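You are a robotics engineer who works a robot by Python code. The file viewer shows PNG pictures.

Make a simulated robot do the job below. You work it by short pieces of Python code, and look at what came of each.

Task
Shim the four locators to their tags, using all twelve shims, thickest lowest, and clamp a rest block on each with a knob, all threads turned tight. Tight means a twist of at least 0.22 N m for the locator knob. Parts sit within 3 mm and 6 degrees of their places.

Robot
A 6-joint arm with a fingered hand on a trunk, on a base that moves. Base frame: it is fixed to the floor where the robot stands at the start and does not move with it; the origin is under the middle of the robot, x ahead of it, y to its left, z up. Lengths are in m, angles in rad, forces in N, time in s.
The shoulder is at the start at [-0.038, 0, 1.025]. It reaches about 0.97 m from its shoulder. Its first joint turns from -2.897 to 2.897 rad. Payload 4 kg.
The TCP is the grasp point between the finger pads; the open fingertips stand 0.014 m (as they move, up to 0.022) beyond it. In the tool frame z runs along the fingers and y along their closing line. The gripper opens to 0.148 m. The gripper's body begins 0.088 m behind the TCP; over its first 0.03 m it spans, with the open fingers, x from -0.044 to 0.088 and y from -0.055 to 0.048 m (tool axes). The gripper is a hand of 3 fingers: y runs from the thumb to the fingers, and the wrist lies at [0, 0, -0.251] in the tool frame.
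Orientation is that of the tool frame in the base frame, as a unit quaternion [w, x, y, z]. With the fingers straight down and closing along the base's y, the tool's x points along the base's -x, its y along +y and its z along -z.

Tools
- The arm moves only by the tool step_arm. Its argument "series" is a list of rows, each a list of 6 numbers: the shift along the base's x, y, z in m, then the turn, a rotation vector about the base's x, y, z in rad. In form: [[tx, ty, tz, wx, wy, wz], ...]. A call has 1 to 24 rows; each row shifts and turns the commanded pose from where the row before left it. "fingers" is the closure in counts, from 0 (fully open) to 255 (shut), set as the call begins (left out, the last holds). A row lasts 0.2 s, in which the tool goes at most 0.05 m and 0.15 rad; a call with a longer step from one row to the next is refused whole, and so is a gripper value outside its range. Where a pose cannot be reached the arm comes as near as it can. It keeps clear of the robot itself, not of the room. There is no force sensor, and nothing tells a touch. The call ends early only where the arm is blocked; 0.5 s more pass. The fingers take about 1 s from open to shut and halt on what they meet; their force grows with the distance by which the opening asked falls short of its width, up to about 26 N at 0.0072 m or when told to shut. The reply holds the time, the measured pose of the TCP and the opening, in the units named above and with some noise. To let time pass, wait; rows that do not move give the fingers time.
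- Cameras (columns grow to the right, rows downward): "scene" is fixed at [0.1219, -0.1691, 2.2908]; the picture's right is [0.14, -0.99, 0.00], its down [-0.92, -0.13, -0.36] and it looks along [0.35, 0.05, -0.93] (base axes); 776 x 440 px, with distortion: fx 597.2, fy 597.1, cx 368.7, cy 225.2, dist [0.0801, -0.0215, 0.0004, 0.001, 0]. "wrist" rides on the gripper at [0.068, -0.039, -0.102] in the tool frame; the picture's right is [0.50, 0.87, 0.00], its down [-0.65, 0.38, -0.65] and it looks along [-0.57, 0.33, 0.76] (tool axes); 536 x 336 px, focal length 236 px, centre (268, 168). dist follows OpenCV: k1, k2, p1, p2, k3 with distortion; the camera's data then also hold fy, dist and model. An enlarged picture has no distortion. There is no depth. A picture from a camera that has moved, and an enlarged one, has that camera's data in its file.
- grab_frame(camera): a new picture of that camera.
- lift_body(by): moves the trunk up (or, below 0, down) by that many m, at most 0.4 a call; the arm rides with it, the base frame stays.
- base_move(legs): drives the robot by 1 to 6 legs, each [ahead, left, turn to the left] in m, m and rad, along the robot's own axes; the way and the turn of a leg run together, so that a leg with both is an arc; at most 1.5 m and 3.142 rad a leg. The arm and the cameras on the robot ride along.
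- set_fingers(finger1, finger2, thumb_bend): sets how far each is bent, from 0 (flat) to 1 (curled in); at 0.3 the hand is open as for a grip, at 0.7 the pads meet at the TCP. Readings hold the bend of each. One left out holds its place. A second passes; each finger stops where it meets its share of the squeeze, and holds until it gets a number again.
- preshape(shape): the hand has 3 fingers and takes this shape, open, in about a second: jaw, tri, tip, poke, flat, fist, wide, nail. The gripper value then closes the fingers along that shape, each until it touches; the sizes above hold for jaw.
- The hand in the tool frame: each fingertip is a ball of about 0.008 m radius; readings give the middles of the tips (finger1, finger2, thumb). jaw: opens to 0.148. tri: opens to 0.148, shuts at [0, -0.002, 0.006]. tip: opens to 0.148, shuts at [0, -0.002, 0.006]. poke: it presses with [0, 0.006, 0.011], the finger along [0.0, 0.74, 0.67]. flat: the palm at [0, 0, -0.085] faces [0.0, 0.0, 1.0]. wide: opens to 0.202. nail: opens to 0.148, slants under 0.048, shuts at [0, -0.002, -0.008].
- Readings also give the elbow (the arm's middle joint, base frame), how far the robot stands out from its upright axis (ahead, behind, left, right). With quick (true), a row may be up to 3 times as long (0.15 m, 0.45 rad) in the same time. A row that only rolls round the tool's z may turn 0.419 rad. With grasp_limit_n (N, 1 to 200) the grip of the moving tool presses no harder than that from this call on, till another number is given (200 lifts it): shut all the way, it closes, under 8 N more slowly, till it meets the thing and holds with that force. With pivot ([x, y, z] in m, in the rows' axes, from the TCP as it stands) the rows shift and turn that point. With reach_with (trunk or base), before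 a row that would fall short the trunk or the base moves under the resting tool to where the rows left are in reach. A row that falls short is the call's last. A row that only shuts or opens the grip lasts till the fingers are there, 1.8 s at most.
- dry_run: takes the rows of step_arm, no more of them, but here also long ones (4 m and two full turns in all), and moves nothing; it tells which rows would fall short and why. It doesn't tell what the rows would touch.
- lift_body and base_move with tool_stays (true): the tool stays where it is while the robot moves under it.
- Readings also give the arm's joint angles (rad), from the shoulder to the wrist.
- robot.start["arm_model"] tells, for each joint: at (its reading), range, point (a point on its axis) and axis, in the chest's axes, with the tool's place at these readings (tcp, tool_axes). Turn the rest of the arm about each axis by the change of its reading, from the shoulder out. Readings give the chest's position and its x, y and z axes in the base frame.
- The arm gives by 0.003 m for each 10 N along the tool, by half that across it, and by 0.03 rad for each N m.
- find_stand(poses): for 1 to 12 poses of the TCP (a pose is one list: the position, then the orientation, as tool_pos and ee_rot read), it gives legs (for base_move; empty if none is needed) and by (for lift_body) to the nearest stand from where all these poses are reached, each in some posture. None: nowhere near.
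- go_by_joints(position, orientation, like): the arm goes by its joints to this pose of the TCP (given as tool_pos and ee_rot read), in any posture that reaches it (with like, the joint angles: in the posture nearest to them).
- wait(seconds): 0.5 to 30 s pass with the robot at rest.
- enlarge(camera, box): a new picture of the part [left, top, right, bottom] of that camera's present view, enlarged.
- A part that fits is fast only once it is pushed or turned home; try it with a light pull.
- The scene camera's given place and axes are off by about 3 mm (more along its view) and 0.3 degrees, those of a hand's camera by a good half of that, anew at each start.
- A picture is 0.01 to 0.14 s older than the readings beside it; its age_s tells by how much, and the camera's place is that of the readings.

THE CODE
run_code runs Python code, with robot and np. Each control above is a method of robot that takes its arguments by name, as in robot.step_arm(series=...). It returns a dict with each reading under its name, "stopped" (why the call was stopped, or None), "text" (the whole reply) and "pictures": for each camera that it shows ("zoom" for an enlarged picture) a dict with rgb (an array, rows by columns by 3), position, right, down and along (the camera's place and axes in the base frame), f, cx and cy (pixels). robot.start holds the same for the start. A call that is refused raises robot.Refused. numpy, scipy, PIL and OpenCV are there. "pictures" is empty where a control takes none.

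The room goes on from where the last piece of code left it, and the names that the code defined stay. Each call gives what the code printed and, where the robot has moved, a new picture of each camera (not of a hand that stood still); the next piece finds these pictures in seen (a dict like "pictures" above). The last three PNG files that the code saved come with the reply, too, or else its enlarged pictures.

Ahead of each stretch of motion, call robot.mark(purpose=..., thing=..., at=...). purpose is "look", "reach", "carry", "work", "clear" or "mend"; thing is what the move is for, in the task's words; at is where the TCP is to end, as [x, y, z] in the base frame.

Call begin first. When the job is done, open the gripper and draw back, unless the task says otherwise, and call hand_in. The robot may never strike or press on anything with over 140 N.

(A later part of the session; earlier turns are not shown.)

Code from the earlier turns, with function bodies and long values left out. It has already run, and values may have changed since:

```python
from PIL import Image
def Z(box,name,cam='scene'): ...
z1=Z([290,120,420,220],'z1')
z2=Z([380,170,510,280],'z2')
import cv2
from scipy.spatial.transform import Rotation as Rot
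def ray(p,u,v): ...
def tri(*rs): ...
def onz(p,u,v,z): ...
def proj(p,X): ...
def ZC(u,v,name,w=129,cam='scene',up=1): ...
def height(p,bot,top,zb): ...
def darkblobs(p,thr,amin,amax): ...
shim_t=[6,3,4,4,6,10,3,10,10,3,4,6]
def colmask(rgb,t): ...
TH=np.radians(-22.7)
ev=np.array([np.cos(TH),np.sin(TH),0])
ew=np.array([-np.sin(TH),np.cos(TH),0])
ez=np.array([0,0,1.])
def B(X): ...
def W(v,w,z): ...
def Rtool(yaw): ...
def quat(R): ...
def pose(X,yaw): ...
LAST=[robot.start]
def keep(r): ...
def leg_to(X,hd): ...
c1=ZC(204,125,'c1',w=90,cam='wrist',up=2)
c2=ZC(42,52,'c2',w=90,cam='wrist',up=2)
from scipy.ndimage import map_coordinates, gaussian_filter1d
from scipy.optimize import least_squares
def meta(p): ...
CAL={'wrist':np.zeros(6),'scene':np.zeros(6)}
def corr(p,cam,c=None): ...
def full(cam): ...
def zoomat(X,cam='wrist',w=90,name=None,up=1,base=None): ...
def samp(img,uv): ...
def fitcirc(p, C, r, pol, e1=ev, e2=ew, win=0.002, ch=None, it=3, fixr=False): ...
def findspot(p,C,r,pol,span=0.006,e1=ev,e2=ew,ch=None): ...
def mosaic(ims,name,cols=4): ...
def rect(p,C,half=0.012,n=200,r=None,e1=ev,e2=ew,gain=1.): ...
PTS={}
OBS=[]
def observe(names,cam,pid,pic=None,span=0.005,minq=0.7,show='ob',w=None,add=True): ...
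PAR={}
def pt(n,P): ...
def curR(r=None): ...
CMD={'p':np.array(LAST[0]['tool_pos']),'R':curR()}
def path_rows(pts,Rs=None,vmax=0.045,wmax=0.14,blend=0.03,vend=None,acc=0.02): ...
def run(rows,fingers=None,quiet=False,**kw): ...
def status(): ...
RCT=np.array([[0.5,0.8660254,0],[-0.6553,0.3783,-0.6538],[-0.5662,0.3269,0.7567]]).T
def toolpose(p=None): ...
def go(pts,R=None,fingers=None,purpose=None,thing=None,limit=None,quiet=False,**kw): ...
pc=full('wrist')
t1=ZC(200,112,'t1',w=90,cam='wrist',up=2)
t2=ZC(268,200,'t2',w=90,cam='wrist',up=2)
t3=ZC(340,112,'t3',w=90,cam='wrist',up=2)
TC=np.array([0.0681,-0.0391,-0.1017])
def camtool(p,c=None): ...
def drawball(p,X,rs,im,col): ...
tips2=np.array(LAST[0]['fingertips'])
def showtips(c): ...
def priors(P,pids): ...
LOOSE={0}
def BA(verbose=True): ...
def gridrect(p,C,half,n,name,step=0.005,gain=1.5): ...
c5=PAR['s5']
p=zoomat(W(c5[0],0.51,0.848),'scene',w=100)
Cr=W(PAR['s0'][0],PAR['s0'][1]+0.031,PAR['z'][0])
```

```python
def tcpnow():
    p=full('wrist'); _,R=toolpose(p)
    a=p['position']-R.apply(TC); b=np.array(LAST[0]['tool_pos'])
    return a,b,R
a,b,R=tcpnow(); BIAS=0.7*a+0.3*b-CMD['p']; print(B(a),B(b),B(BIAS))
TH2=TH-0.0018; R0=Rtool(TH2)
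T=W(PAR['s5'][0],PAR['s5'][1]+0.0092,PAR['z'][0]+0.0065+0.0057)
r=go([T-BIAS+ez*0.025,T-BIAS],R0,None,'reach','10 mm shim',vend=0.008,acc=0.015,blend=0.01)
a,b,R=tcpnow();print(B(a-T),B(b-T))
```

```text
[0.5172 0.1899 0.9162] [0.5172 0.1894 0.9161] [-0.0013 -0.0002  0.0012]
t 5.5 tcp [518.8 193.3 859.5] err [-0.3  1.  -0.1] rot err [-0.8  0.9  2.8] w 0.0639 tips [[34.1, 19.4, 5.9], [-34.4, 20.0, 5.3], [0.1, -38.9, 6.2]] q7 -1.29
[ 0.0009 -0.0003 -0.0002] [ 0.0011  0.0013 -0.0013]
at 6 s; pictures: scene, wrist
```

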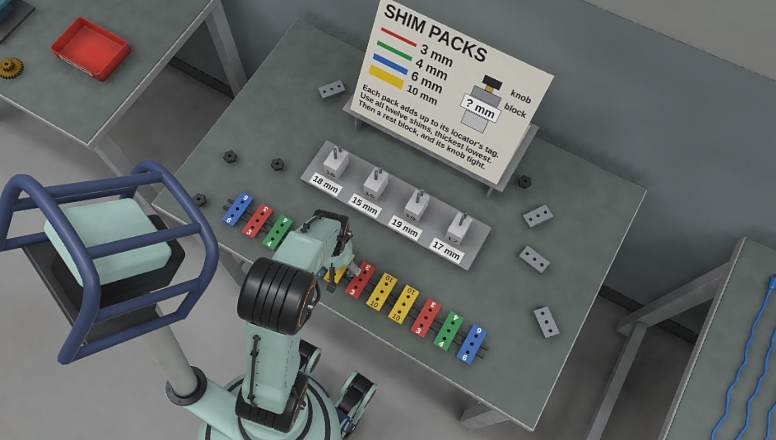

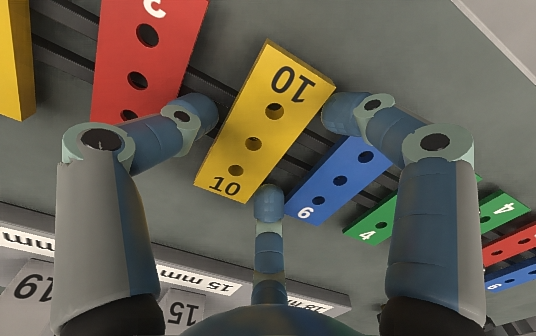

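```python
o=observe(['s4_1','s4_0','s5_-1','s5_0','s5_1','s6_-1','s6_0','s3_1'],'wrist',3,show=None,span=0.003)
BA(('wrist','z','s5','stud','p'))
r=run([[0]*6],fingers=255,grasp_limit_n=15)
print(r['text'])
o=observe(['s4_1','s4_0','s5_-1','s5_0','s5_1','s6_-1','s6_0'],'wrist',4,show=None,span=0.004,add=False)
```

```text
s4_1 d [ 0.57 -0.8 ] r 4.54 q 1.00 
s4_0 d [ 0.51 -0.78] r 4.55 q 1.00 
s5_-1 d [ 0.42 -0.98] r 4.54 q 1.00 
s5_0 d [ 0.48 -0.96] r 4.54 q 1.00 
s5_1 d [ 0.52 -0.99] r 4.53 q 1.00 
s6_-1 d [ 0.36 -1.14] r 4.54 q 0.96 
s6_0 d [ 0.42 -1.15] r 4.54 q 0.97 
s3_1 d [ 0.63 -0.57] r 4.55 q 1.00 
rms wrist 0.039 scene 0.050 max 0.12 s2_0 ('wrist', 0)
s5 [517.8  182.44  -1.43] [0.58 0.45 2.36]
stud0 [747.78 331.04 967.84] [0.69 0.59 0.82]
stud1 [747.67 211.05 967.63] [0.63 0.59 0.85]
stud2 [747.54  91.09 967.52] [0.67 0.6  0.76]
stud3 [747.43 -28.88 967.65] [0.84 0.62 1.06]
z [848.71 859.2  862.61] [0.68 0.91 0.71]
wrist [-0.67  0.38 -0.24 -0.62 -0.18  1.23] [0.27 0.47 0.7  0.73 1.35 1.46]
p0 [ 0.86  0.99  0.1   0.13 -0.35 -0.57] [0.55 0.63 0.3  0.35 0.39 0.42]
p1 [-0.56 -0.23 -0.08 -0.05  0.32 -0.17] [0.37 0.33 0.27 0.37 0.41 0.31]
p2 [ 0.34 -0.4   0.18  0.09 -0.   -0.  ] [0.28 0.31 0.24 0.34 0.36 0.3 ]
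p3 [ 0.11  0.72 -0.2  -0.03  0.04  0.18] [0.28 0.31 0.25 0.38 0.39 0.36]
t 6.8 tcp [518.8 193.3 859.5] err [-0.3  1.  -0.1] rot err [-0.7  0.   3.3] w 0.047 tips [[20.6, 16.0, 3.5], [-20.6, 15.3, 4.8], [-0.6, -31.5, 4.5]] q7 -1.29
time_s: 6.8
tool_pos: [0.5532, -0.0219, 0.8595]
ee_rot: [0.0, 0.196, 0.981, 0.0]
gripper_width: 0.047
shape: jaw
bend: [0.61, 0.61, 0.57]
fingertips: [[0.0206, 0.016, 0.0035], [-0.0206, 0.0153, 0.0048], [-0.0006, -0.0315, 0.0045]]
joint angles: [-0.222, 0.058, 0.0, 2.323, -0.075, 0.578, -1.29]
elbow: [0.3333, 0.0015, 1.3781]
joints allow a turn about the tool's z of: [4.189, -1.745]
trunk travel left (down, up): [-0.175, 0.142]
robot x, y, heading: [0.2453, 0.0266, -0.395]
stands out: [0.364, 0.313, 0.358, 0.26]
chest position: [0.184, 0.0532, 1.0306]
chest axes: [[0.9069, -0.3774, -0.1875], [0.3842, 0.9232, 0.0], [0.1731, -0.072, 0.9823]]
s4_1 d [ 0.2  -0.72] r 4.53 q 1.00 
s4_0 d [ 0.22 -0.68] r 4.54 q 1.00 
s5_-1 d [0.06 1.62] r 4.56 q 0.97 
s5_0 d [0.23 1.7 ] r 4.57 q 1.00 
s5_1 d [0.5  1.73] r 4.57 q 1.00 
s6_-1 d [ 0.15 -0.75] r 4.53 q 0.96 
s6_0 d [ 0.16 -0.76] r 4.52 q 0.97
at 7 s; pictures: scene, wrist, 182_zoom.png, 183_zoom.png, 184_zoom.png
```

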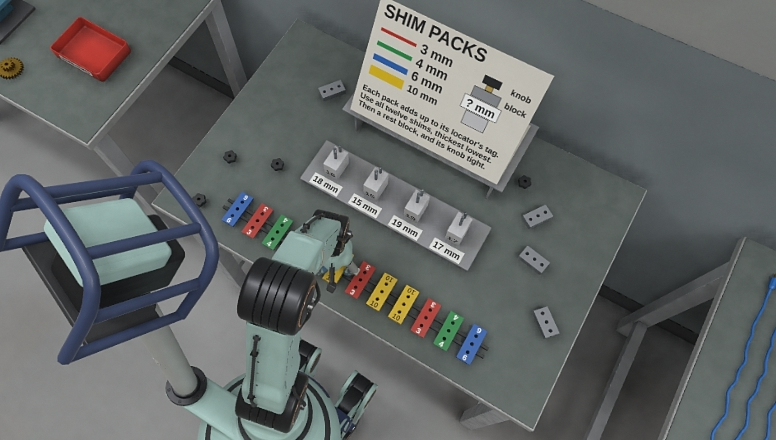

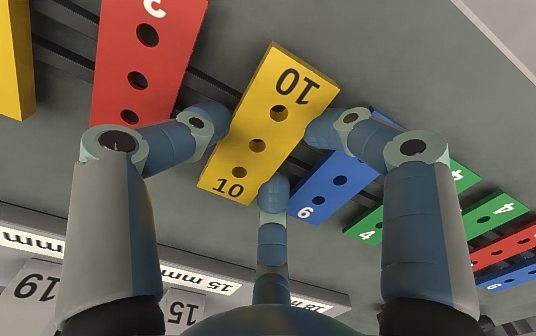

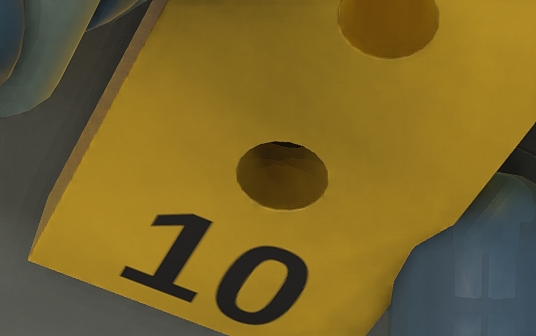

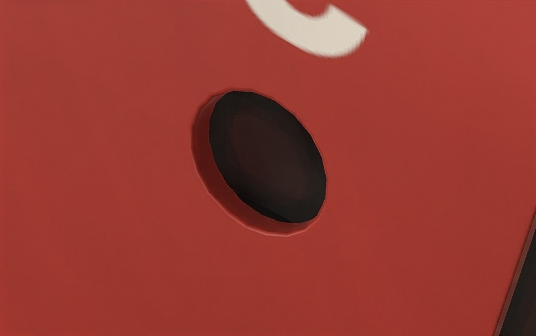

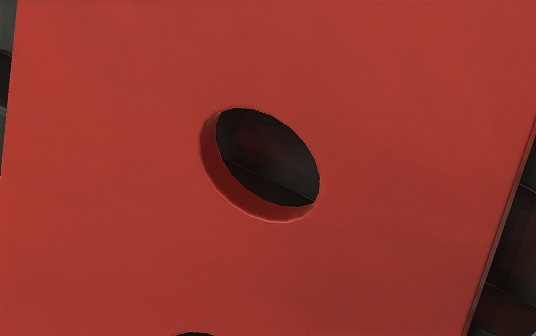

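```python
def zoomtool(Xt,w,name=None):
    b=camtool(full('wrist'));u,v=proj(b,Xt);return ZC(u,v,name,w=w,cam='wrist')
def fitplate(C,Rm,L=0.092,Wd=0.036,t=None,show='fp',pics=None,wins=(0.003,0.0015,0.0007,0.0004),world=False,rh=0.0045):
    # C: centre of top face, Rm columns: long axis, short axis, normal ; tool frame unless world
    C=np.array(C,float);Rm=np.array(Rm,float)
    if pics is None:
        pics=[(zoomat(C+Rm[:,0]*s,w=135) if world else zoomtool(C+Rm[:,0]*s,135)) for s in (-L*0.33,0,L*0.33)]
    Q=[corr(p,'wrist') if world else camtool(p) for p in pics]
    M=[];N=[];K=[]
    for s in (-1,1):
        for x in np.linspace(-L/2+.002,L/2-.002,40): M.append([x,s*Wd/2]);N.append([0,s]);K.append(0)
        for y in np.linspace(-Wd/2+.002,Wd/2-.002,20): M.append([s*L/2,y]);N.append([s,0]);K.append(1)
    for k in (-1,0,1):
        for a in np.linspace(0,2*np.pi,32,endpoint=False): M.append([k*.022+rh*np.cos(a),rh*np.sin(a)]);N.append([-np.cos(a),-np.sin(a)]);K.append(2)
    M=np.array(M);N=np.array(N);K=np.array(K)
    for wn in wins:
        obs=[]
        for q in Q:
            img=q['rgb'].astype(float);H,Wi=img.shape[:2]
            rs=np.linspace(-wn-.0008,wn+.0008,81); xy=M[:,None,:]+N[:,None,:]*rs[None,:,None]
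            uv=proj(q,C+xy@Rm[:,:2].T); inside=((uv[...,0]>1)&(uv[...,0]<Wi-1)&(uv[...,1]>1)&(uv[...,1]<H-1)).all(1)
            I=np.stack([samp(img[...,c],uv) for c in range(3)],-1)
            G=np.linalg.norm(gaussian_filter1d(I,max(1,0.0001/(rs[1]-rs[0])),axis=1,order=1),axis=2); G[:,np.abs(rs)>wn]=0
            for i in np.where(inside)[0]:
                g=G[i]; pk=[j for j in range(1,80) if g[j]>=g[j-1] and g[j]>g[j+1] and g[j]>0.3*g.max() and g[j-1]>0 and g[j+1]>0]
                if not pk or g.max()*0.0001/(rs[1]-rs[0])<1.0: continue
                j=pk[0]
                col=I[i,max(0,j-int(0.0005/(rs[1]-rs[0])))]
                if t in(3,4,6,10):
                    if not colmask(col*(150/max(col.max(),1)),t) or (t==6 and col[2]/max(col[1],1)<1.42): continue
                elif abs(col[2]-col[0])>0.2*col.max(): continue
                dj=0.5*(g[j-1]-g[j+1])/(g[j-1]-2*g[j]+g[j+1]); s_=rs[j]+dj*(rs[1]-rs[0])
                X=C+Rm[:,:2]@(M[i]+N[i]*s_); d=X-q['position']; obs.append((i,d/np.linalg.norm(d)))
        ii=np.array([o[0] for o in obs]);D=np.array([o[1] for o in obs]);O=Q[0]['position']
        def f(x):
            R2=Rot.from_rotvec(x[3:6]).as_matrix()@Rm;C2=C+x[:3]
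            X=O+D*(((C2-O)@R2[:,2])/(D@R2[:,2]))[:,None]; xy=(X-C2)@R2[:,:2]
            e=((xy-M[ii])*N[ii]).sum(1); h=K[ii]==2
            cx=np.round(M[ii,0]/.022)*.022; e[h]=rh-np.hypot(xy[h,0]-cx[h],xy[h,1])
            return np.concatenate([(e-x[6]*h-x[7]*~h)*1000,x[6:]*1000*3,x[:3]*100*(wn>0.002),x[3:6]*10*(wn>0.002)])
        o=least_squares(f,np.zeros(8),loss='cauchy',f_scale=max(0.06,wn*1000/8),x_scale=[1e-3]*3+[1e-2]*3+[1e-4]*2)
        C=C+o.x[:3];Rm=Rot.from_rotvec(o.x[3:6]).as_matrix()@Rm
    e=o.fun[:len(ii)]; inl=np.abs(e)<0.12
    info='n %d inl %d (holes %d) rms %.3f bias %s'%(len(e),inl.sum(),(inl&(K[ii]==2)).sum(),np.sqrt((e[inl]**2).mean()),(o.x[6:]*1000).round(2))
    if show:
        ims=[]
        for q in Q:
            im=np.clip(q['rgb']*1.3,0,255).astype(np.uint8)
            for u,v in proj(q,C+M@Rm[:,:2].T): cv2.circle(im,(int((u-.5)*16),int((v-.5)*16)),16,(255,0,255),-1,cv2.LINE_AA,4)
            ims.append(im)
        mosaic(ims,show,3)
    return C,Rm,info
def inhand(t,guess,L=0.092,show='fp'):
    Rm=np.diag([1.,-1,-1]) if len(guess)==3 else guess[1]; C=guess if len(guess)==3 else guess[0]
    pics=[zoomtool(np.array(C)+Rm[:,0]*s,135) for s in (-L*0.33,0,L*0.33)]
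    C,Rm,info=fitplate(C,Rm,L=L,t=t,pics=pics,show=show)
    rv=Rot.from_matrix(Rm@np.diag([1.,-1,-1])).as_rotvec()
    print('in hand',(C*1000).round(2),'rot deg',np.degrees(rv).round(2),info)
    return C,Rm
H0=inhand(10,[0.0005,-0.0078,0.0017],show=None)
st=PAR['stud0']; p0=CMD['p'].copy()
Th=W(st[0],st[1]+0.0078,st[2]+0.012+0.008)
r=go([p0+ez*0.06,W(0.62,0.26,Th[2]+0.01),Th],R0,None,'carry','10 mm shim',blend=[0.04,0.06],acc=0.015,vend=0.01)
H1=inhand(10,H0)
```

```text
in hand [ 0.91 -7.76  1.28] rot deg [-0.49 -0.45  0.18] n 324 inl 314 (holes 183) rms 0.037 bias [-0.02 -0.09]
t 9.4 tcp [744.7 337.5 988.3] err [-3.1 -1.3  0.5] rot err [0.9 0.6 2.3] w 0.0417 tips [[13.7, 12.2, 2.1], [-14.3, 14.2, 2.6], [0.2, -30.4, 5.9]] q7 -1.159
in hand [ 0.67 -8.2   0.77] rot deg [-4.02  0.16  0.24] n 305 inl 290 (holes 185) rms 0.035 bias [-0.03 -0.07]
at 9 s; pictures: scene, wrist, fp.png
```

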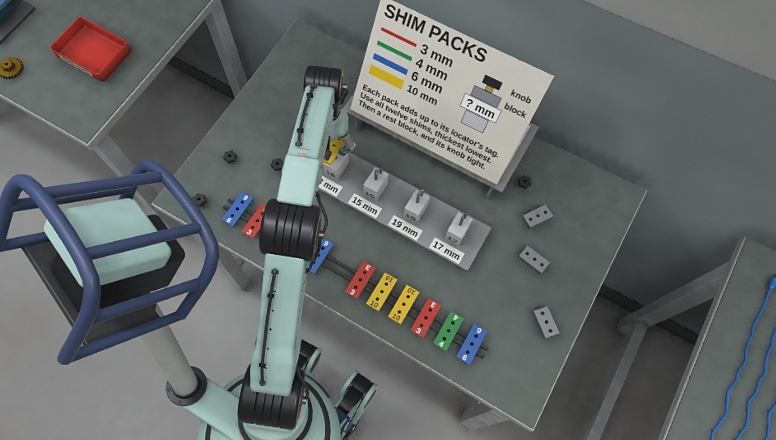

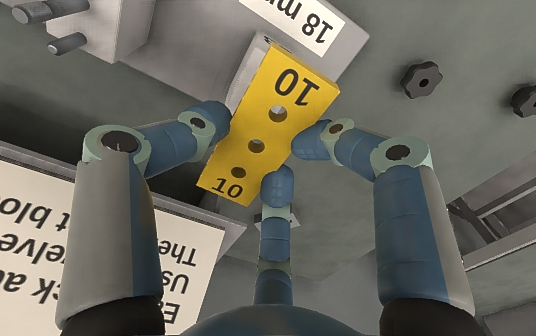

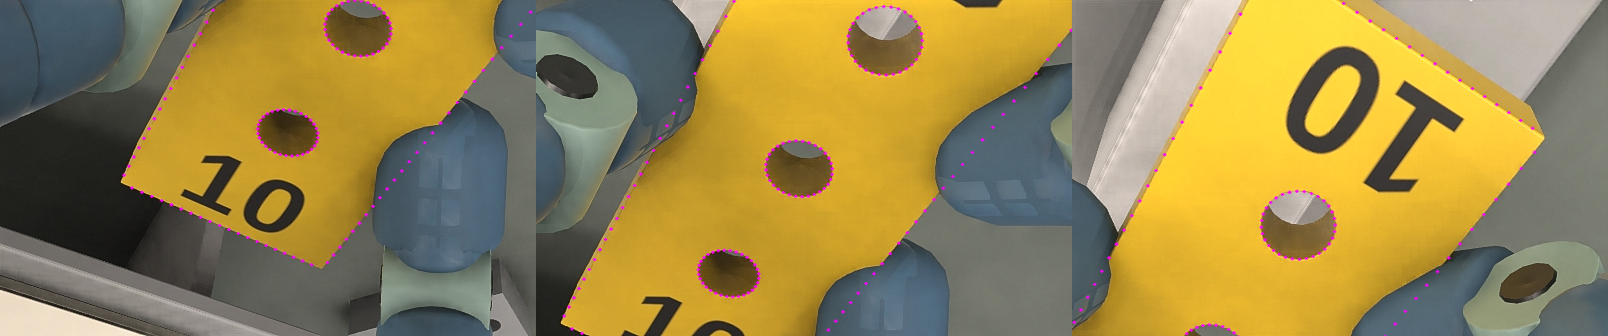

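```python
for i in range(4):
    PAR[f'dow{i}']=PAR[f'stud{i}']+np.array([0.022,0,-0.020]); PTS[f'dow{i}']=(W(*PAR[f'dow{i}']),0.0019,-1)
o=observe(['stud1','k1','k2'],'wrist',4,show='ob1',span=0.003,w=70)
d1=zoomat(W(*PAR['stud1'])+np.array([0.01,0,-0.02]),w=130,name='d1',up=2)
d2=zoomat(W(0.70,0.33,0.86),w=150,name='d2',up=2)
for i in range(4): PAR.pop(f'dow{i}');PTS.pop(f'dow{i}')
BA(('wrist','z','stud','p'))
a,b,R=tcpnow();print(B(a),B(b),B(a+PAR['p4'][:3]),B(CMD['p']))
```

```text
stud1 d [-0.77  0.18] r 2.97 q 1.00 
k2 d [-0.96  1.5 ] r 4.35 q 1.00 
rms wrist 0.039 scene 0.049 max 0.12 s2_0 ('wrist', 0)
stud0 [747.09 331.49 968.41] [0.65 0.48 0.77]
stud1 [747.26 211.56 968.13] [0.59 0.48 0.77]
stud2 [747.49  91.69 967.89] [0.64 0.5  0.74]
stud3 [747.72 -28.22 967.76] [0.79 0.53 1.06]
z [848.93 859.66 862.89] [0.67 0.88 0.69]
wrist [-0.84  0.35 -0.24 -1.    1.11 -0.58] [0.25 0.47 0.7  0.71 1.15 1.23]
p0 [ 0.17  0.57  0.06  0.12 -0.35 -0.55] [0.5  0.61 0.3  0.35 0.39 0.42]
p1 [-1.08  0.05  0.07  0.1   0.29 -0.21] [0.36 0.27 0.24 0.37 0.4  0.3 ]
p2 [ 0.27 -0.27  0.32  0.15 -0.02 -0.07] [0.25 0.29 0.23 0.35 0.36 0.29]
p3 [ 0.06  0.85 -0.03 -0.01  0.03  0.14] [0.26 0.29 0.23 0.38 0.39 0.35]
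p4 [ 0.35 -0.47 -0.44 -0.22  0.06  0.18] [0.28 0.37 0.31 0.41 0.39 0.37]
[0.7441 0.338  0.9898] [0.7447 0.3375 0.9883] [0.7446 0.3377 0.9894] [0.7478 0.3388 0.9878]
at 9 s; pictures: ob1.png, d1.png, d2.png
```

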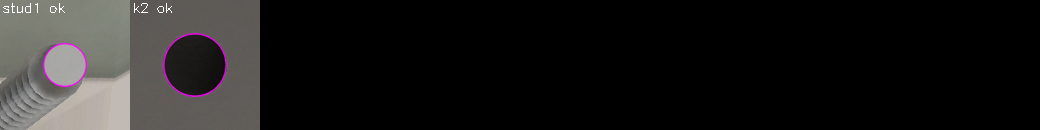

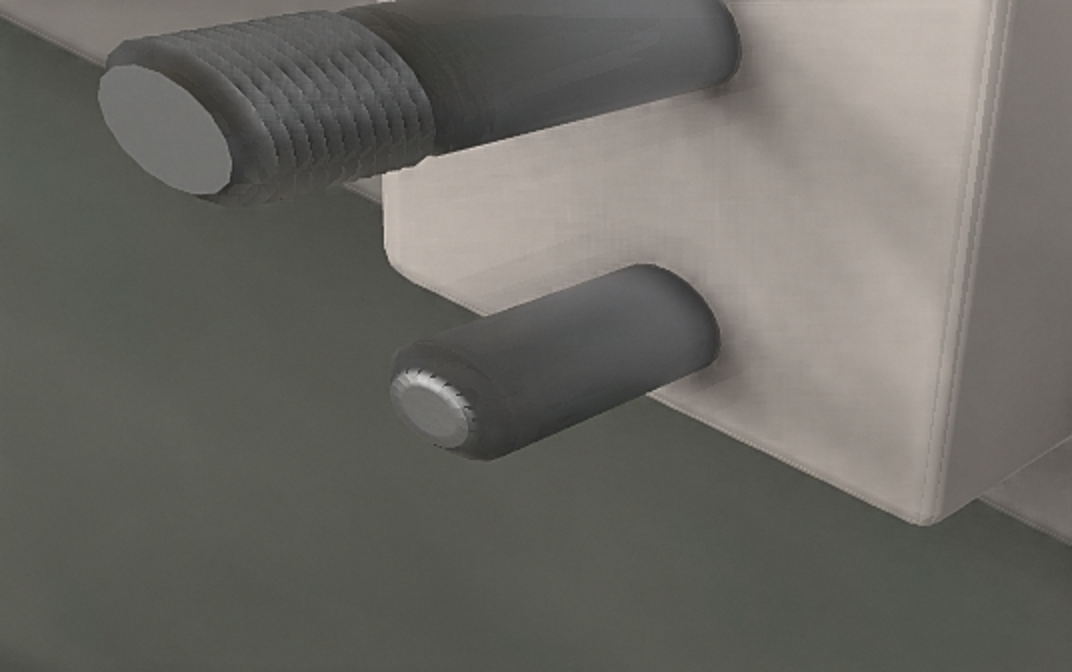

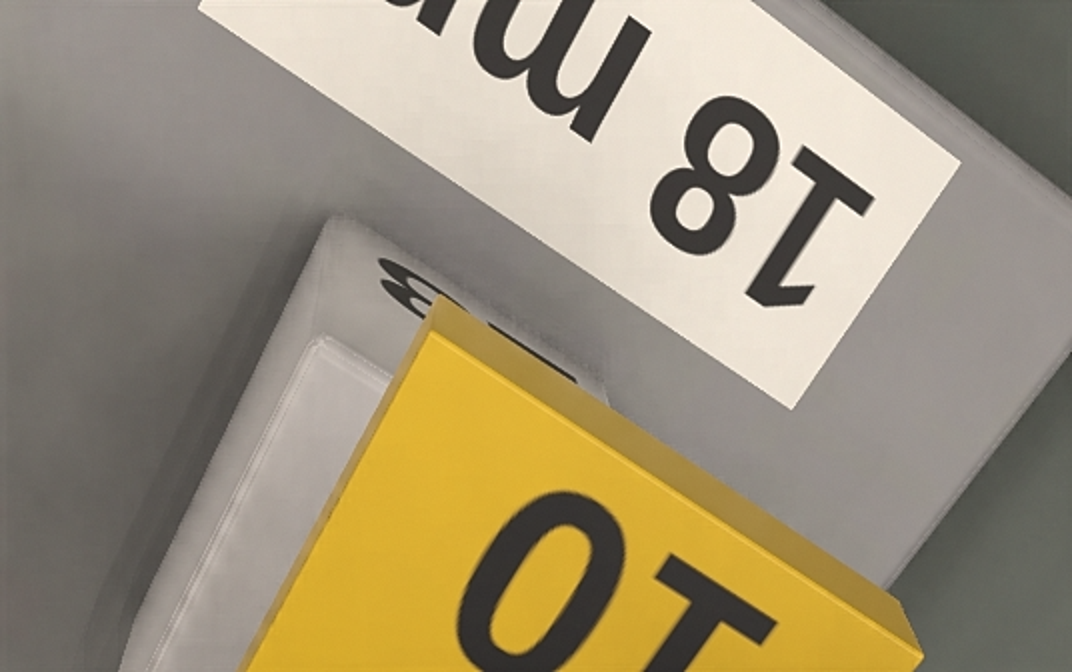

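```python
zl=0.8566
print([B(onz(corr(z1,'scene'),*q,zl)) for q in [(184,273),(212,231),(333,296),(306,340)]])
def fitcorner(p,X,sv,sw,span=0.003):
    img=p['rgb'].astype(float).mean(2); X=np.array(X,float); H,Wi=img.shape
    for wn in (span,0.0008):
        res=[]
        for (a,sa,b,sb) in ((ev,sv,ew,sw),(ew,sw,ev,sv)):
            ts=np.linspace(0.0008+(wn if wn>0.001 else 0),0.009,16); rs=np.linspace(-wn,wn,81)
            uv=proj(p,X-sb*b*ts[:,None,None]+sa*a*rs[None,:,None])
            if uv.min()<1 or uv[...,0].max()>Wi-1 or uv[...,1].max()>H-1: return X,9
            G=-gaussian_filter1d(samp(img,uv),max(1,0.00015/(rs[1]-rs[0])),axis=1,order=1); j=G.argmax(1)
            if np.median(G.max(1))*0.0001/(rs[1]-rs[0])<2: return X,9
            res.append((np.median(rs[j]),np.percentile(np.abs(rs[j]-np.median(rs[j])),80)))
        X=X+sv*ev*res[0][0]+sw*ew*res[1][0]
    return X,max(res[0][1],res[1][1])*1000
lab=[B(onz(corr(z1,'scene'),*q,zl)) for q in [(184,273),(212,231),(333,296),(306,340)]]
PAR['zl']=np.array([zl]); LAB={}
for i in range(4):
    for j,(sv,sw) in enumerate([(-1,1),(1,1),(1,-1),(-1,-1)]):
        n=f'L{i}{j}'; PAR[n]=lab[j][:2]+np.array([0,-0.12*i]); LAB[n]=(sv,sw); PTS[n]=(W(*PAR[n],zl),0,0)
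_pt=pt
def pt(n,P): return W(*P[n],P['zl'][0]) if n[0]=='L' else _pt(n,P)
def obslab(names,cam,pid,pic=None,add=True,span=0.003,quiet=False):
    base=full(cam) if pic is None else None; out=[]
    for n in names:
        X=PTS[n][0]; b=corr(base if pic is None else pic,cam); u,v=proj(b,X); H,Wd=b['rgb'].shape[:2]
        if not(3<u<Wd-3 and 3<v<H-3) or (X-b['position'])@b['along']<0: continue
        p=zoomat(X,cam,w=90 if cam=='wrist' else 129,base=base) if pic is None else pic; q=corr(p,cam)
        C,e=fitcorner(q,X,*LAB[n],span=span)
        if not quiet: print(n,(B(C-X)[:2]*1000).round(2),round(e,2),'' if e<0.15 else 'REJ')
        if e<0.15:
            out.append((cam,pid,meta(p),n,proj(q,C)))
    if add: OBS.extend(out)
    return out
obslab([n for n in LAB if n[1] in '01'],'scene',0,pic=z1);obslab([n for n in LAB if n[1] in '123'],'scene',0,pic=z2)
obslab(LAB,'wrist',4);obslab(LAB,'wrist',1,pic=c1);obslab(LAB,'wrist',1,pic=c2)
BA(('wrist','z','stud','p','L'))
mosaic([gridrect(corr(d1,'wrist',),W(PAR['stud1'][0]+0.022,PAR['stud1'][1],z)-PAR['p4'][:3],0.01,300,None,step=0.002) for z in (0.915,0.917,0.919)],'g',3)
```

```text
[array([0.677 , 0.3748, 0.8566]), array([0.709 , 0.3754, 0.8566]), array([0.7096, 0.2904, 0.8566]), array([0.6772, 0.2891, 0.8566])]
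L00 [0.43 0.27] 0.1 
L01 [ 0.6  -0.32] 0.08 
L02 [-0.06 -0.58] 0.06 
L03 [0.25 0.71] 0.07 
L10 [0.45 0.07] 0.08 
L11 [ 0.58 -0.58] 0.08 
L12 [-0.06 -0.78] 0.05 
L13 [0.3 0.5] 0.08 
L11 [ 0.71 -0.45] 0.1 
L12 [ 0.09 -0.67] 0.11 
L13 [0.42 0.58] 0.08 
L20 [ 0.6  -0.08] 0.08 
L21 [ 0.73 -0.72] 0.1 
L22 [ 0.08 -0.84] 0.08 
L23 [0.43 0.43] 0.1 
L30 [ 0.58 -0.28] 0.08 
L31 [ 0.75 -0.87] 0.09 
L32 [ 0.11 -1.08] 0.08 
L33 [0.43 0.21] 0.1 
L00 [-0.92  0.62] 0.02 
L01 [-0.45 -0.04] 0.02 
L02 [0. 0.] 9 REJ
L01 [ 2.11 -0.49] 0.07 
rms wrist 0.039 scene 0.048 max 0.12 s6_1 ('scene', 0)
stud0 [747.19 331.46 968.28] [0.63 0.47 0.76]
stud1 [747.33 211.53 967.94] [0.59 0.48 0.74]
stud2 [747.5   91.63 967.83] [0.63 0.49 0.73]
stud3 [747.67 -28.29 967.8 ] [0.78 0.51 1.05]
z [848.96 859.59 862.93] [0.67 0.86 0.69]
wrist [-0.82  0.35 -0.23 -1.02  0.96 -0.48] [0.25 0.47 0.7  0.7  1.11 1.21]
p0 [ 0.19  0.6   0.07  0.12 -0.35 -0.57] [0.5  0.61 0.3  0.35 0.39 0.42]
p1 [-1.05  0.03  0.05  0.12  0.32 -0.22] [0.36 0.27 0.24 0.37 0.4  0.3 ]
p2 [ 0.25 -0.29  0.34  0.16 -0.05 -0.07] [0.25 0.29 0.23 0.35 0.36 0.29]
p3 [ 0.05  0.83 -0.01 -0.    0.02  0.14] [0.26 0.29 0.23 0.38 0.39 0.35]
p4 [ 0.39 -0.4  -0.49 -0.26  0.06  0.19] [0.28 0.36 0.31 0.42 0.39 0.37]
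zl [859.19] [0.76]
L00 [676.57 374.1 ] [0.61 0.46]
L01 [708.64 374.12] [0.62 0.47]
L02 [708.64 289.06] [0.6  0.48]
L03 [676.52 289.03] [0.6  0.46]
L10 [676.53 254.13] [0.59 0.46]
L11 [708.67 254.19] [0.59 0.47]
L12 [708.68 169.12] [0.61 0.46]
L13 [676.6  169.09] [0.6  0.45]
L20 [676.66 134.2 ] [0.62 0.46]
L21 [708.73 134.21] [0.63 0.47]
L22 [708.72  49.22] [0.68 0.48]
L23 [676.65  49.19] [0.67 0.46]
L30 [676.62  14.21] [0.7  0.47]
L31 [708.72  14.27] [0.7  0.48]
L32 [708.73 -70.8 ] [0.78 0.5 ]
L33 [676.63 -70.81] [0.78 0.48]
at 9 s; pictures: g.png
```

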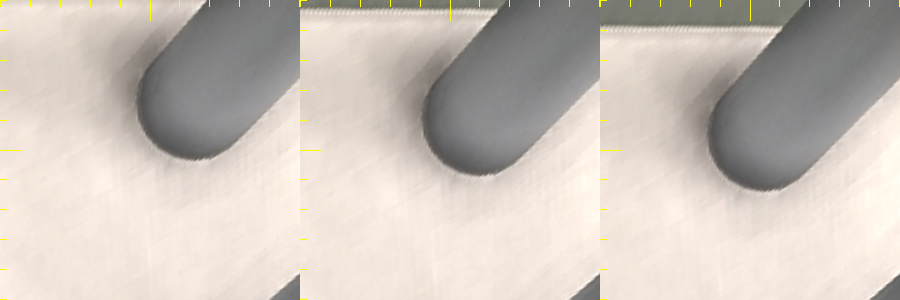

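```python
ZL=0.921
GONE={'s5'}; COVERED=set()
PID=[4]
def localize(names=None,quiet=True,add=False):
    import io,contextlib
    PID[0]+=1; n0=len(OBS)
    base=full('wrist'); b=corr(base,'wrist')
    if names is None:
        names=[n for n in PTS if n.split('_')[0] not in GONE]
        names=[n for n in names if np.linalg.norm(PTS[n][0]-b['position'])<0.36]
    buf=io.StringIO()
    with contextlib.redirect_stdout(buf):
        observe([n for n in names if n[0]!='L'],'wrist',PID[0],show=None,span=0.0025,minq=0.85,w=80)
        obslab([n for n in names if n[0]=='L'],'wrist',PID[0])
    if not quiet: print(buf.getvalue())
    ob=OBS[n0:]; del OBS[n0:]
    a,bb,R=tcpnow()
    if not ob: print('no landmarks'); return 0.5*(a+bb),R
    X=np.array([PTS[o[3]][0] for o in ob]); D=np.array([ray(corr(o[2],'wrist'),*o[4])[1] for o in ob]); O=b['position']
    def f(x,split=False):
        d=D+np.cross(x[3:],D); q=X-O-x[:3]; r=q-d*(q*d).sum(1)[:,None]
        if split: return np.linalg.norm(r,axis=1)*1000
        return np.concatenate([r.ravel()/0.0001,(x[:3]-0.5*(bb-a))/0.0006,x[3:]/0.0004])
    o=least_squares(f,np.zeros(6),loss='soft_l1',x_scale=1e-3); r=f(o.x,True)
    if (r>0.4).any():
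        k=r<=max(0.4,np.sort(r)[min(1,len(r)-1)]); ob=[q for q,kk in zip(ob,k) if kk]; X=X[k];D=D[k]; o=least_squares(f,o.x,loss='soft_l1',x_scale=1e-3); r=f(o.x,True)
    sd=np.sqrt(np.diag(np.linalg.inv(o.jac.T@o.jac)))
    if add: OBS.extend(ob)
    R=Rot.from_rotvec(o.x[3:])*R; P=O+o.x[:3]-R.apply(camtool(base)['position'])
    print('loc',[q[3] for q in ob],'res max %.2f'%r.max(),'sd',(sd[:3]*1000).round(2),'corr',(B(o.x[:3])*1000).round(2),'tcp',(B(P)*1000).round(2),'vs cmd',(B(P-CMD['p'])*1000).round(2))
    return P,R
TH2=TH-0.001
def part_world(P,R,H,t):
    C,Rm=H; Rw=R.as_matrix()@Rm; top=P+R.apply(C); return top-Rw[:,2]*t/1000,Rw
def align(P,R,H,t,i,zbot,yaw=None):
    # tool pose that puts the part's underside centre on stud i's axis at height zbot, level
    C,Rm=H; st=PAR[f'stud{i}']
    Rw=Rot.from_rotvec([0,0,(TH2 if yaw is None else yaw)+np.pi]).as_matrix()
    Rt=Rot.from_matrix(Rw@Rm.T); Pt=W(st[0],st[1],zbot+t/1000)-Rt.apply(C)
    bot,Rn=part_world(P,R,H,t)
    print('part underside vs stud top',(B(bot-W(*st))*1000).round(2),'rot err deg',np.degrees(B(Rot.from_matrix(Rn@Rw.T).as_rotvec())).round(2))
    return CMD['p']+(Pt-P),(Rt*R.inv())*CMD['R']
P,R=localize()
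Pt,Rt=align(P,R,H1,10,0,PAR['stud0'][2]+0.0025)
r=go([Pt],Rt,None,'carry','10 mm shim',acc=0.005,vend=0.003)
P,R=localize(add=True);H2=inhand(10,H1);Pt,Rt=align(P,R,H2,10,0,PAR['stud0'][2]+0.0025)
```

```text
loc ['k2', 'stud1', 'L00', 'L01'] res max 0.06 sd [0.1  0.12 0.12] corr [ 0.53 -0.26 -0.52] tcp [744.62 337.71 989.27] vs cmd [-3.16 -1.13  1.43]
part underside vs stud top [-3.27 -1.24 10.24] rot err deg [ 4.07  0.19 -0.14]
t 10.3 tcp [749.3 340.2 978.6] err [-1.6 -0.6 -0.9] rot err [2.3 1.  1.2] w 0.0417 tips [[13.3, 11.9, 1.6], [-14.3, 14.2, 2.6], [0.2, -30.4, 5.9]] q7 -1.114
loc ['k2', 'L00', 'L01'] res max 0.06 sd [0.13 0.15 0.31] corr [-0.8  -0.73  1.7 ] tcp [749.19 340.56 979.61] vs cmd [-1.81 -0.27  0.07]
in hand [ 0.63 -8.12  0.72] rot deg [-4.26  0.1   0.05] n 301 inl 288 (holes 186) rms 0.036 bias [-0.03 -0.07]
part underside vs stud top [1.38 1.   1.17] rot err deg [ 0.33 -0.04  0.12]
at 10 s; pictures: scene, wrist, fp.png
```

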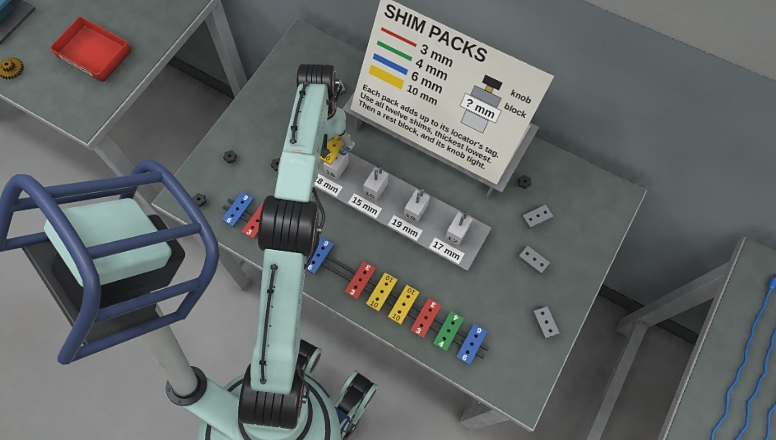

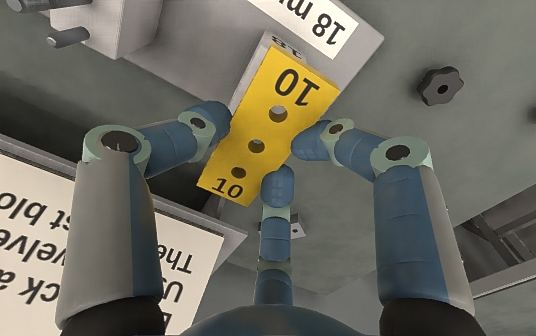

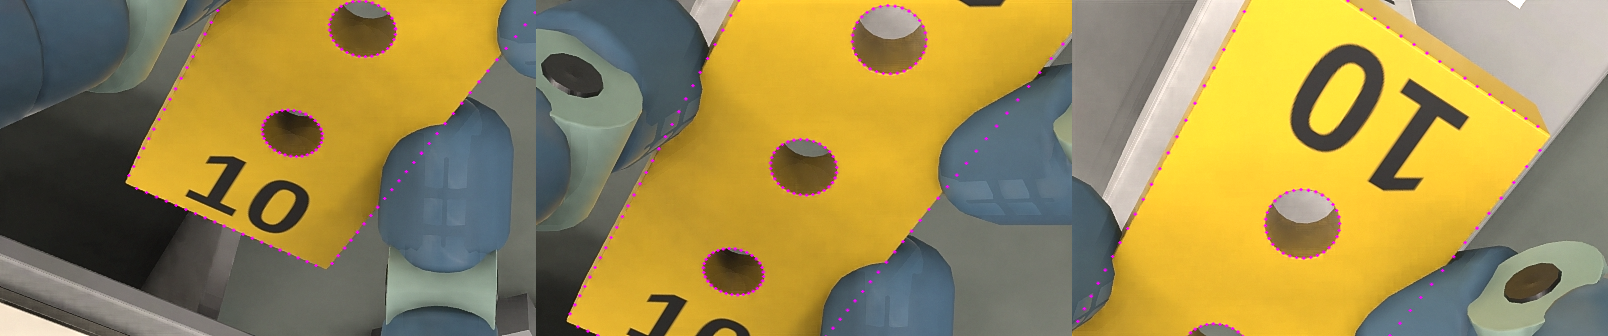

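```python
d=Pt-CMD['p']; d[2]=0; rv=(Rt*CMD['R'].inv()).as_rotvec()
robot.mark(purpose='carry',thing='10 mm shim',at=[float(a) for a in CMD['p']+d-ez*0.047])
r=run([[*map(float,d),*map(float,rv)],[0,0,-0.002,0,0,0],[0,0,-0.004,0,0,0],[0,0,-0.004,0,0,0]])
P,R=localize(add=True);H2=inhand(10,H2);Pt,Rt=align(P,R,H2,10,0,ZL)
```

```text
t 11.4 tcp [748.5 339.2 966.8] err [-1.2 -0.7 -2.7] rot err [ 0.8 -4.6  2.9] w 0.0417 tips [[13.3, 11.9, 1.6], [-14.3, 14.2, 2.6], [0.2, -30.4, 5.9]] q7 -1.107
loc ['k2', 'stud0', 'L00', 'L01'] res max 0.06 sd [0.12 0.1  0.18] corr [-0.52 -0.69 -0.61] tcp [748.1  339.45 969.62] vs cmd [-1.53 -0.43  0.07]
in hand [ 0.64 -8.14  0.7 ] rot deg [-4.25  0.13  0.06] n 301 inl 291 (holes 185) rms 0.039 bias [-0.03 -0.07]
part underside vs stud top [ 0.33 -0.2  -8.75] rot err deg [-0.11 -0.3   0.09]
at 11 s; pictures: scene, wrist, fp.png
```

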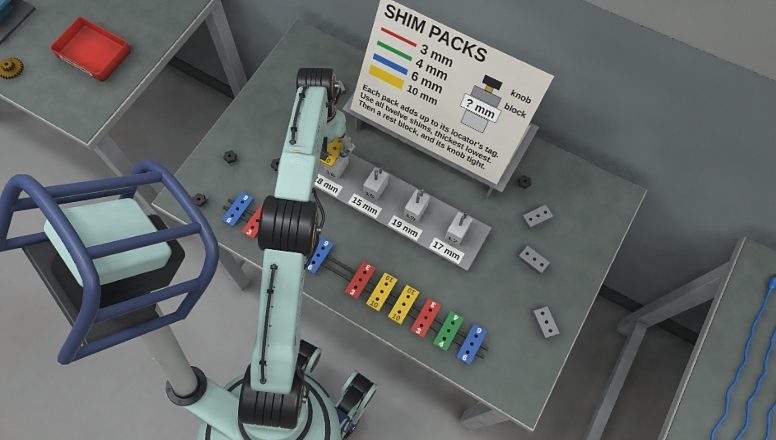

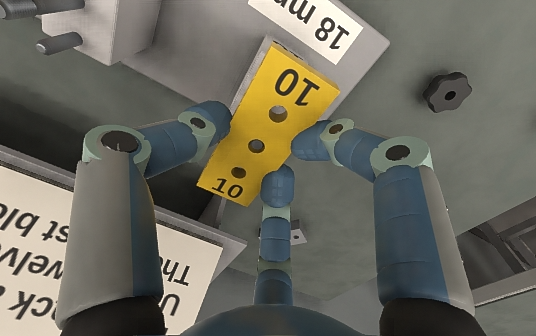

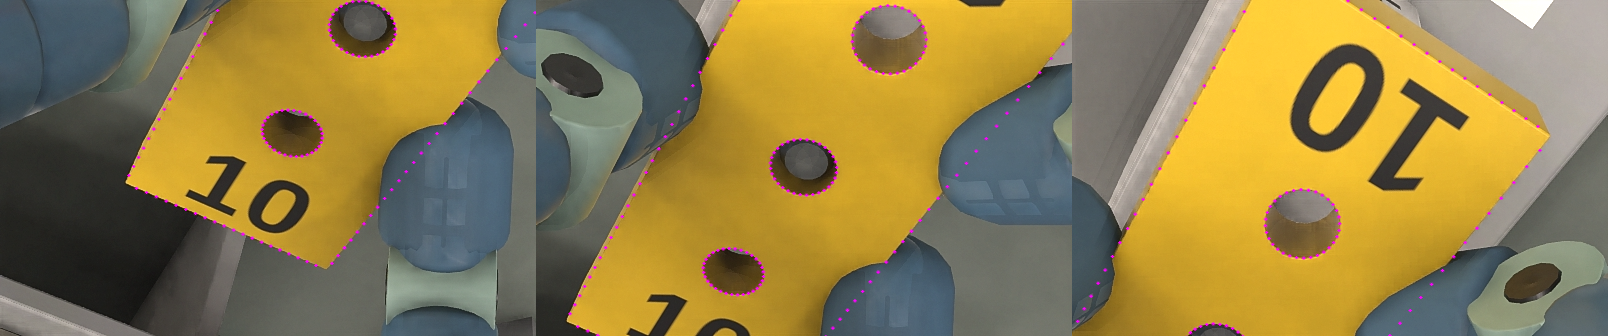

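```python
T=Pt+ez*0.001
r=go([T],None,None,'carry','10 mm shim',vmax=0.009,acc=0.005,vend=0.003)
P,R=localize(add=True);H3=inhand(10,H2);Pt,Rt=align(P,R,H3,10,0,ZL)
```

```text
t 13.1 tcp [747.4 340.2 931.3] err [-1.9  0.1 -0.7] rot err [ 0.5 -6.5  3. ] w 0.0417 tips [[13.3, 11.9, 1.6], [-12.9, 13.9, 1.9], [0.2, -30.4, 5.9]] q7 -1.094
loc ['k2', 'b0_-1', 'L00', 'L01'] res max 0.09 sd [0.1  0.12 0.17] corr [-0.77  0.47  0.58] tcp [747.99 340.49 932.64] vs cmd [-1.38  0.43  0.61]
in hand [ 0.69 -8.22  0.55] rot deg [-4.35  0.2   0.13] n 257 inl 217 (holes 113) rms 0.044 bias [-0.05 -0.09]
part underside vs stud top [  0.18   0.78 -45.57] rot err deg [-0.01 -0.34  0.04]
at 13 s; pictures: scene, wrist, fp.png
```

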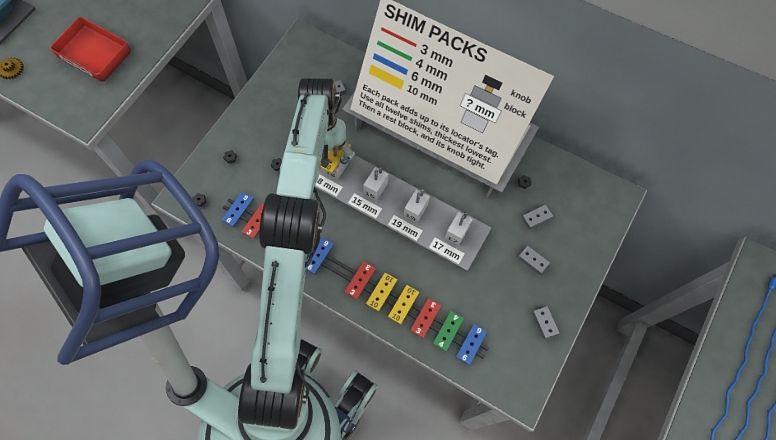

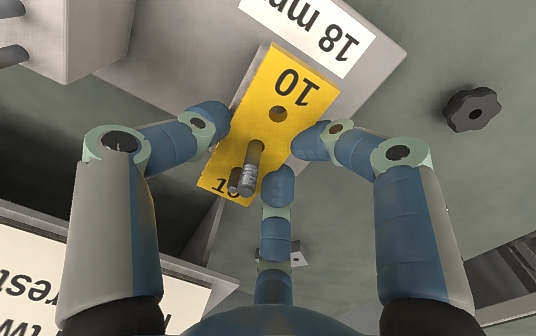

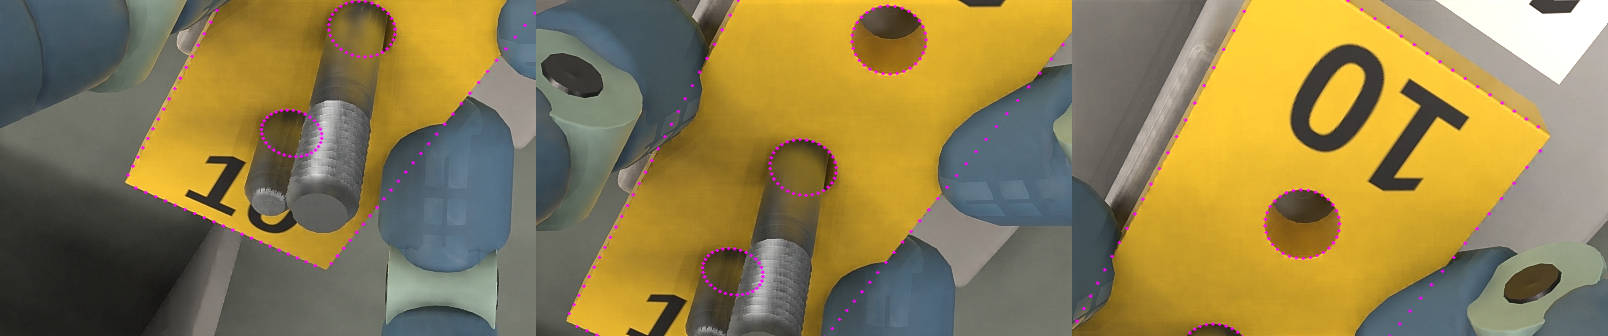

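```python
OPEN=143
def release(thing,dz=0.001,opening=OPEN):
    robot.mark(purpose='clear',thing=thing,at=[float(a) for a in CMD['p']-ez*dz])
    return run([[0,0,-dz,0,0,0],[0]*6],fingers=opening)
release('10 mm shim')
C,Rm,info=fitplate(W(*PAR['stud0'][:2],ZL+0.01),Rot.from_rotvec([0,0,TH2]).as_matrix(),t=10,world=True,show=None)
P,R=localize(); a,b,_=tcpnow(); print('shim top',(B(C+P-a)*1000).round(2),np.degrees(B(Rot.from_matrix(Rm).as_rotvec())).round(2),info)
R0=Rtool(TH2); OFF=W(-0.0013,0,0.0004)
def grasp_T(i,h): return W(PAR[f's{i}'][0],PAR[f's{i}'][1]+0.009,PAR['z'][0]+h+0.0057)
def to_shim(i,h,up=0.995):
    T=grasp_T(i,h); p=CMD['p'].copy(); b=B(T); pb=B(p)
    return go([W(pb[0],pb[1],up+0.01),W(0.5*(pb[0]+b[0])-0.02,0.45*pb[1]+0.55*b[1],up),T+ez*0.055-OFF,T+ez*0.022-OFF],R0,OPEN,'reach',f'{shim_t[i]} mm shim',blend=[0.025,0.08,0.03],acc=0.017,vend=0.008)
to_shim(4,0.0045)
P,R=localize(add=True)
```

```text
t 14.0 tcp [747.9 340.7 930. ] err [-1.5  0.6 -1. ] rot err [ 1.8 -4.5  5.8] w 0.0685 tips [[37.0, 21.2, 6.1], [-36.5, 21.3, 5.5], [-0.2, -42.4, 6.2]] q7 -1.094
loc ['k2', 'b0_-1', 'L00', 'L01'] res max 0.17 sd [0.12 0.15 0.2 ] corr [-0.25 -0.06  1.73] tcp [748.24 340.26 931.3 ] vs cmd [-1.13  0.2   0.27]
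shim top [747.76 331.1  928.02] [  0.11   0.02 -22.43] n 306 inl 276 (holes 125) rms 0.046 bias [-0.05 -0.08]
t 16.6 tcp [519.  253.2 878.6] err [ 0.  -0.3 -2.2] rot err [-4.5  1.8  4.6] w 0.066 tips [[35.1, 21.1, 5.5], [-34.8, 19.9, 6.2], [0.2, -41.3, 5.5]] q7 -1.08
loc ['s0_-1', 's0_0', 's2_1', 's3_0', 's3_1', 's4_-1', 's4_0', 's4_1', 's6_1', 'L00', 'L02', 'L03', 'L10', 'L11', 'L20', 'L21'] res max 0.10 sd [0.07 0.07 0.11] corr [0.29 0.99 0.21] tcp [519.72 253.11 879.57] vs cmd [ 0.73 -0.35 -1.19]
at 17 s; pictures: scene, wrist, 322_zoom.png, 323_zoom.png, 324_zoom.png
```

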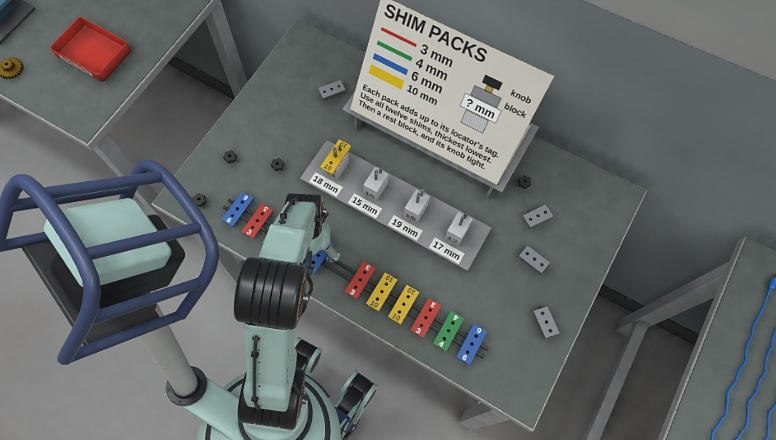

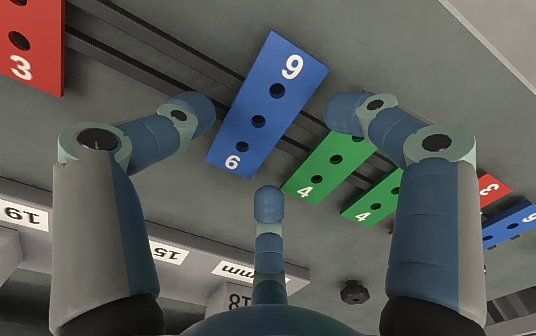

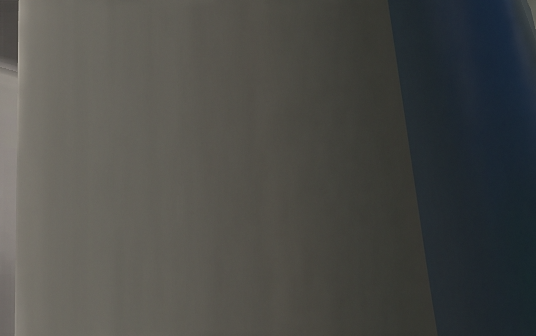

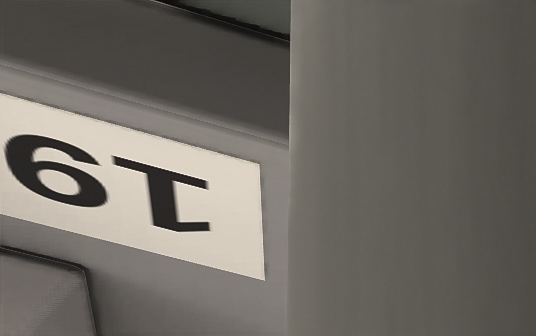

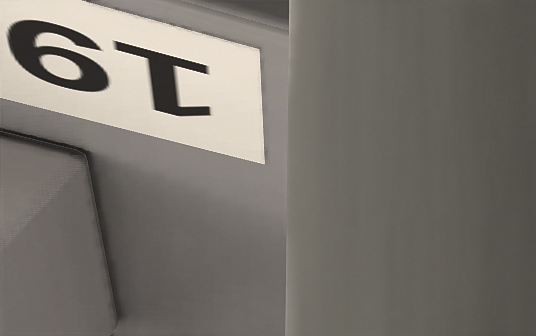

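```python
BA(('wrist','z','stud'))
def posed(p,pid):
    q=corr(p,'wrist');e=PAR[f'p{pid}'];q['position']=q['position']+e[:3];Rr=Rot.from_rotvec(e[3:])
    for k in('right','down','along'): q[k]=Rr.apply(q[k])
    return q
ims=[]
for p,pid,i in((d1,4,1),(c2,1,2),(c1,1,0)):
    for z in (0.918,0.921):
        im=gridrect(posed(p,pid),W(*PAR[f'stud{i}'][:2],z),0.04,400,None,step=0.01,gain=1.1)
        cv2.rectangle(im,(100,50),(299,349),(255,0,255),1);cv2.circle(im,(200,200),20,(255,0,255),1);cv2.circle(im,(200,90),20,(255,0,255),1);ims.append(im)
mosaic([ims[k] for k in(0,2,4,1,3,5)],'g',3)
```

```text
rms wrist 0.039 scene 0.052 max 0.12 s2_0 ('wrist', 0)
stud0 [747.56 331.53 967.92] [0.59 0.4  0.72]
stud1 [747.75 211.55 967.56] [0.56 0.4  0.72]
stud2 [747.97  91.57 967.59] [0.6  0.41 0.69]
stud3 [748.2  -28.43 967.64] [0.72 0.44 1.01]
z [848.65 858.9  862.55] [0.65 0.74 0.66]
wrist [-0.86  0.35 -0.21 -0.53  1.21 -0.85] [0.23 0.47 0.69 0.62 0.88 0.96]
zl [859.02] [0.66]
at 17 s; pictures: g.png
```

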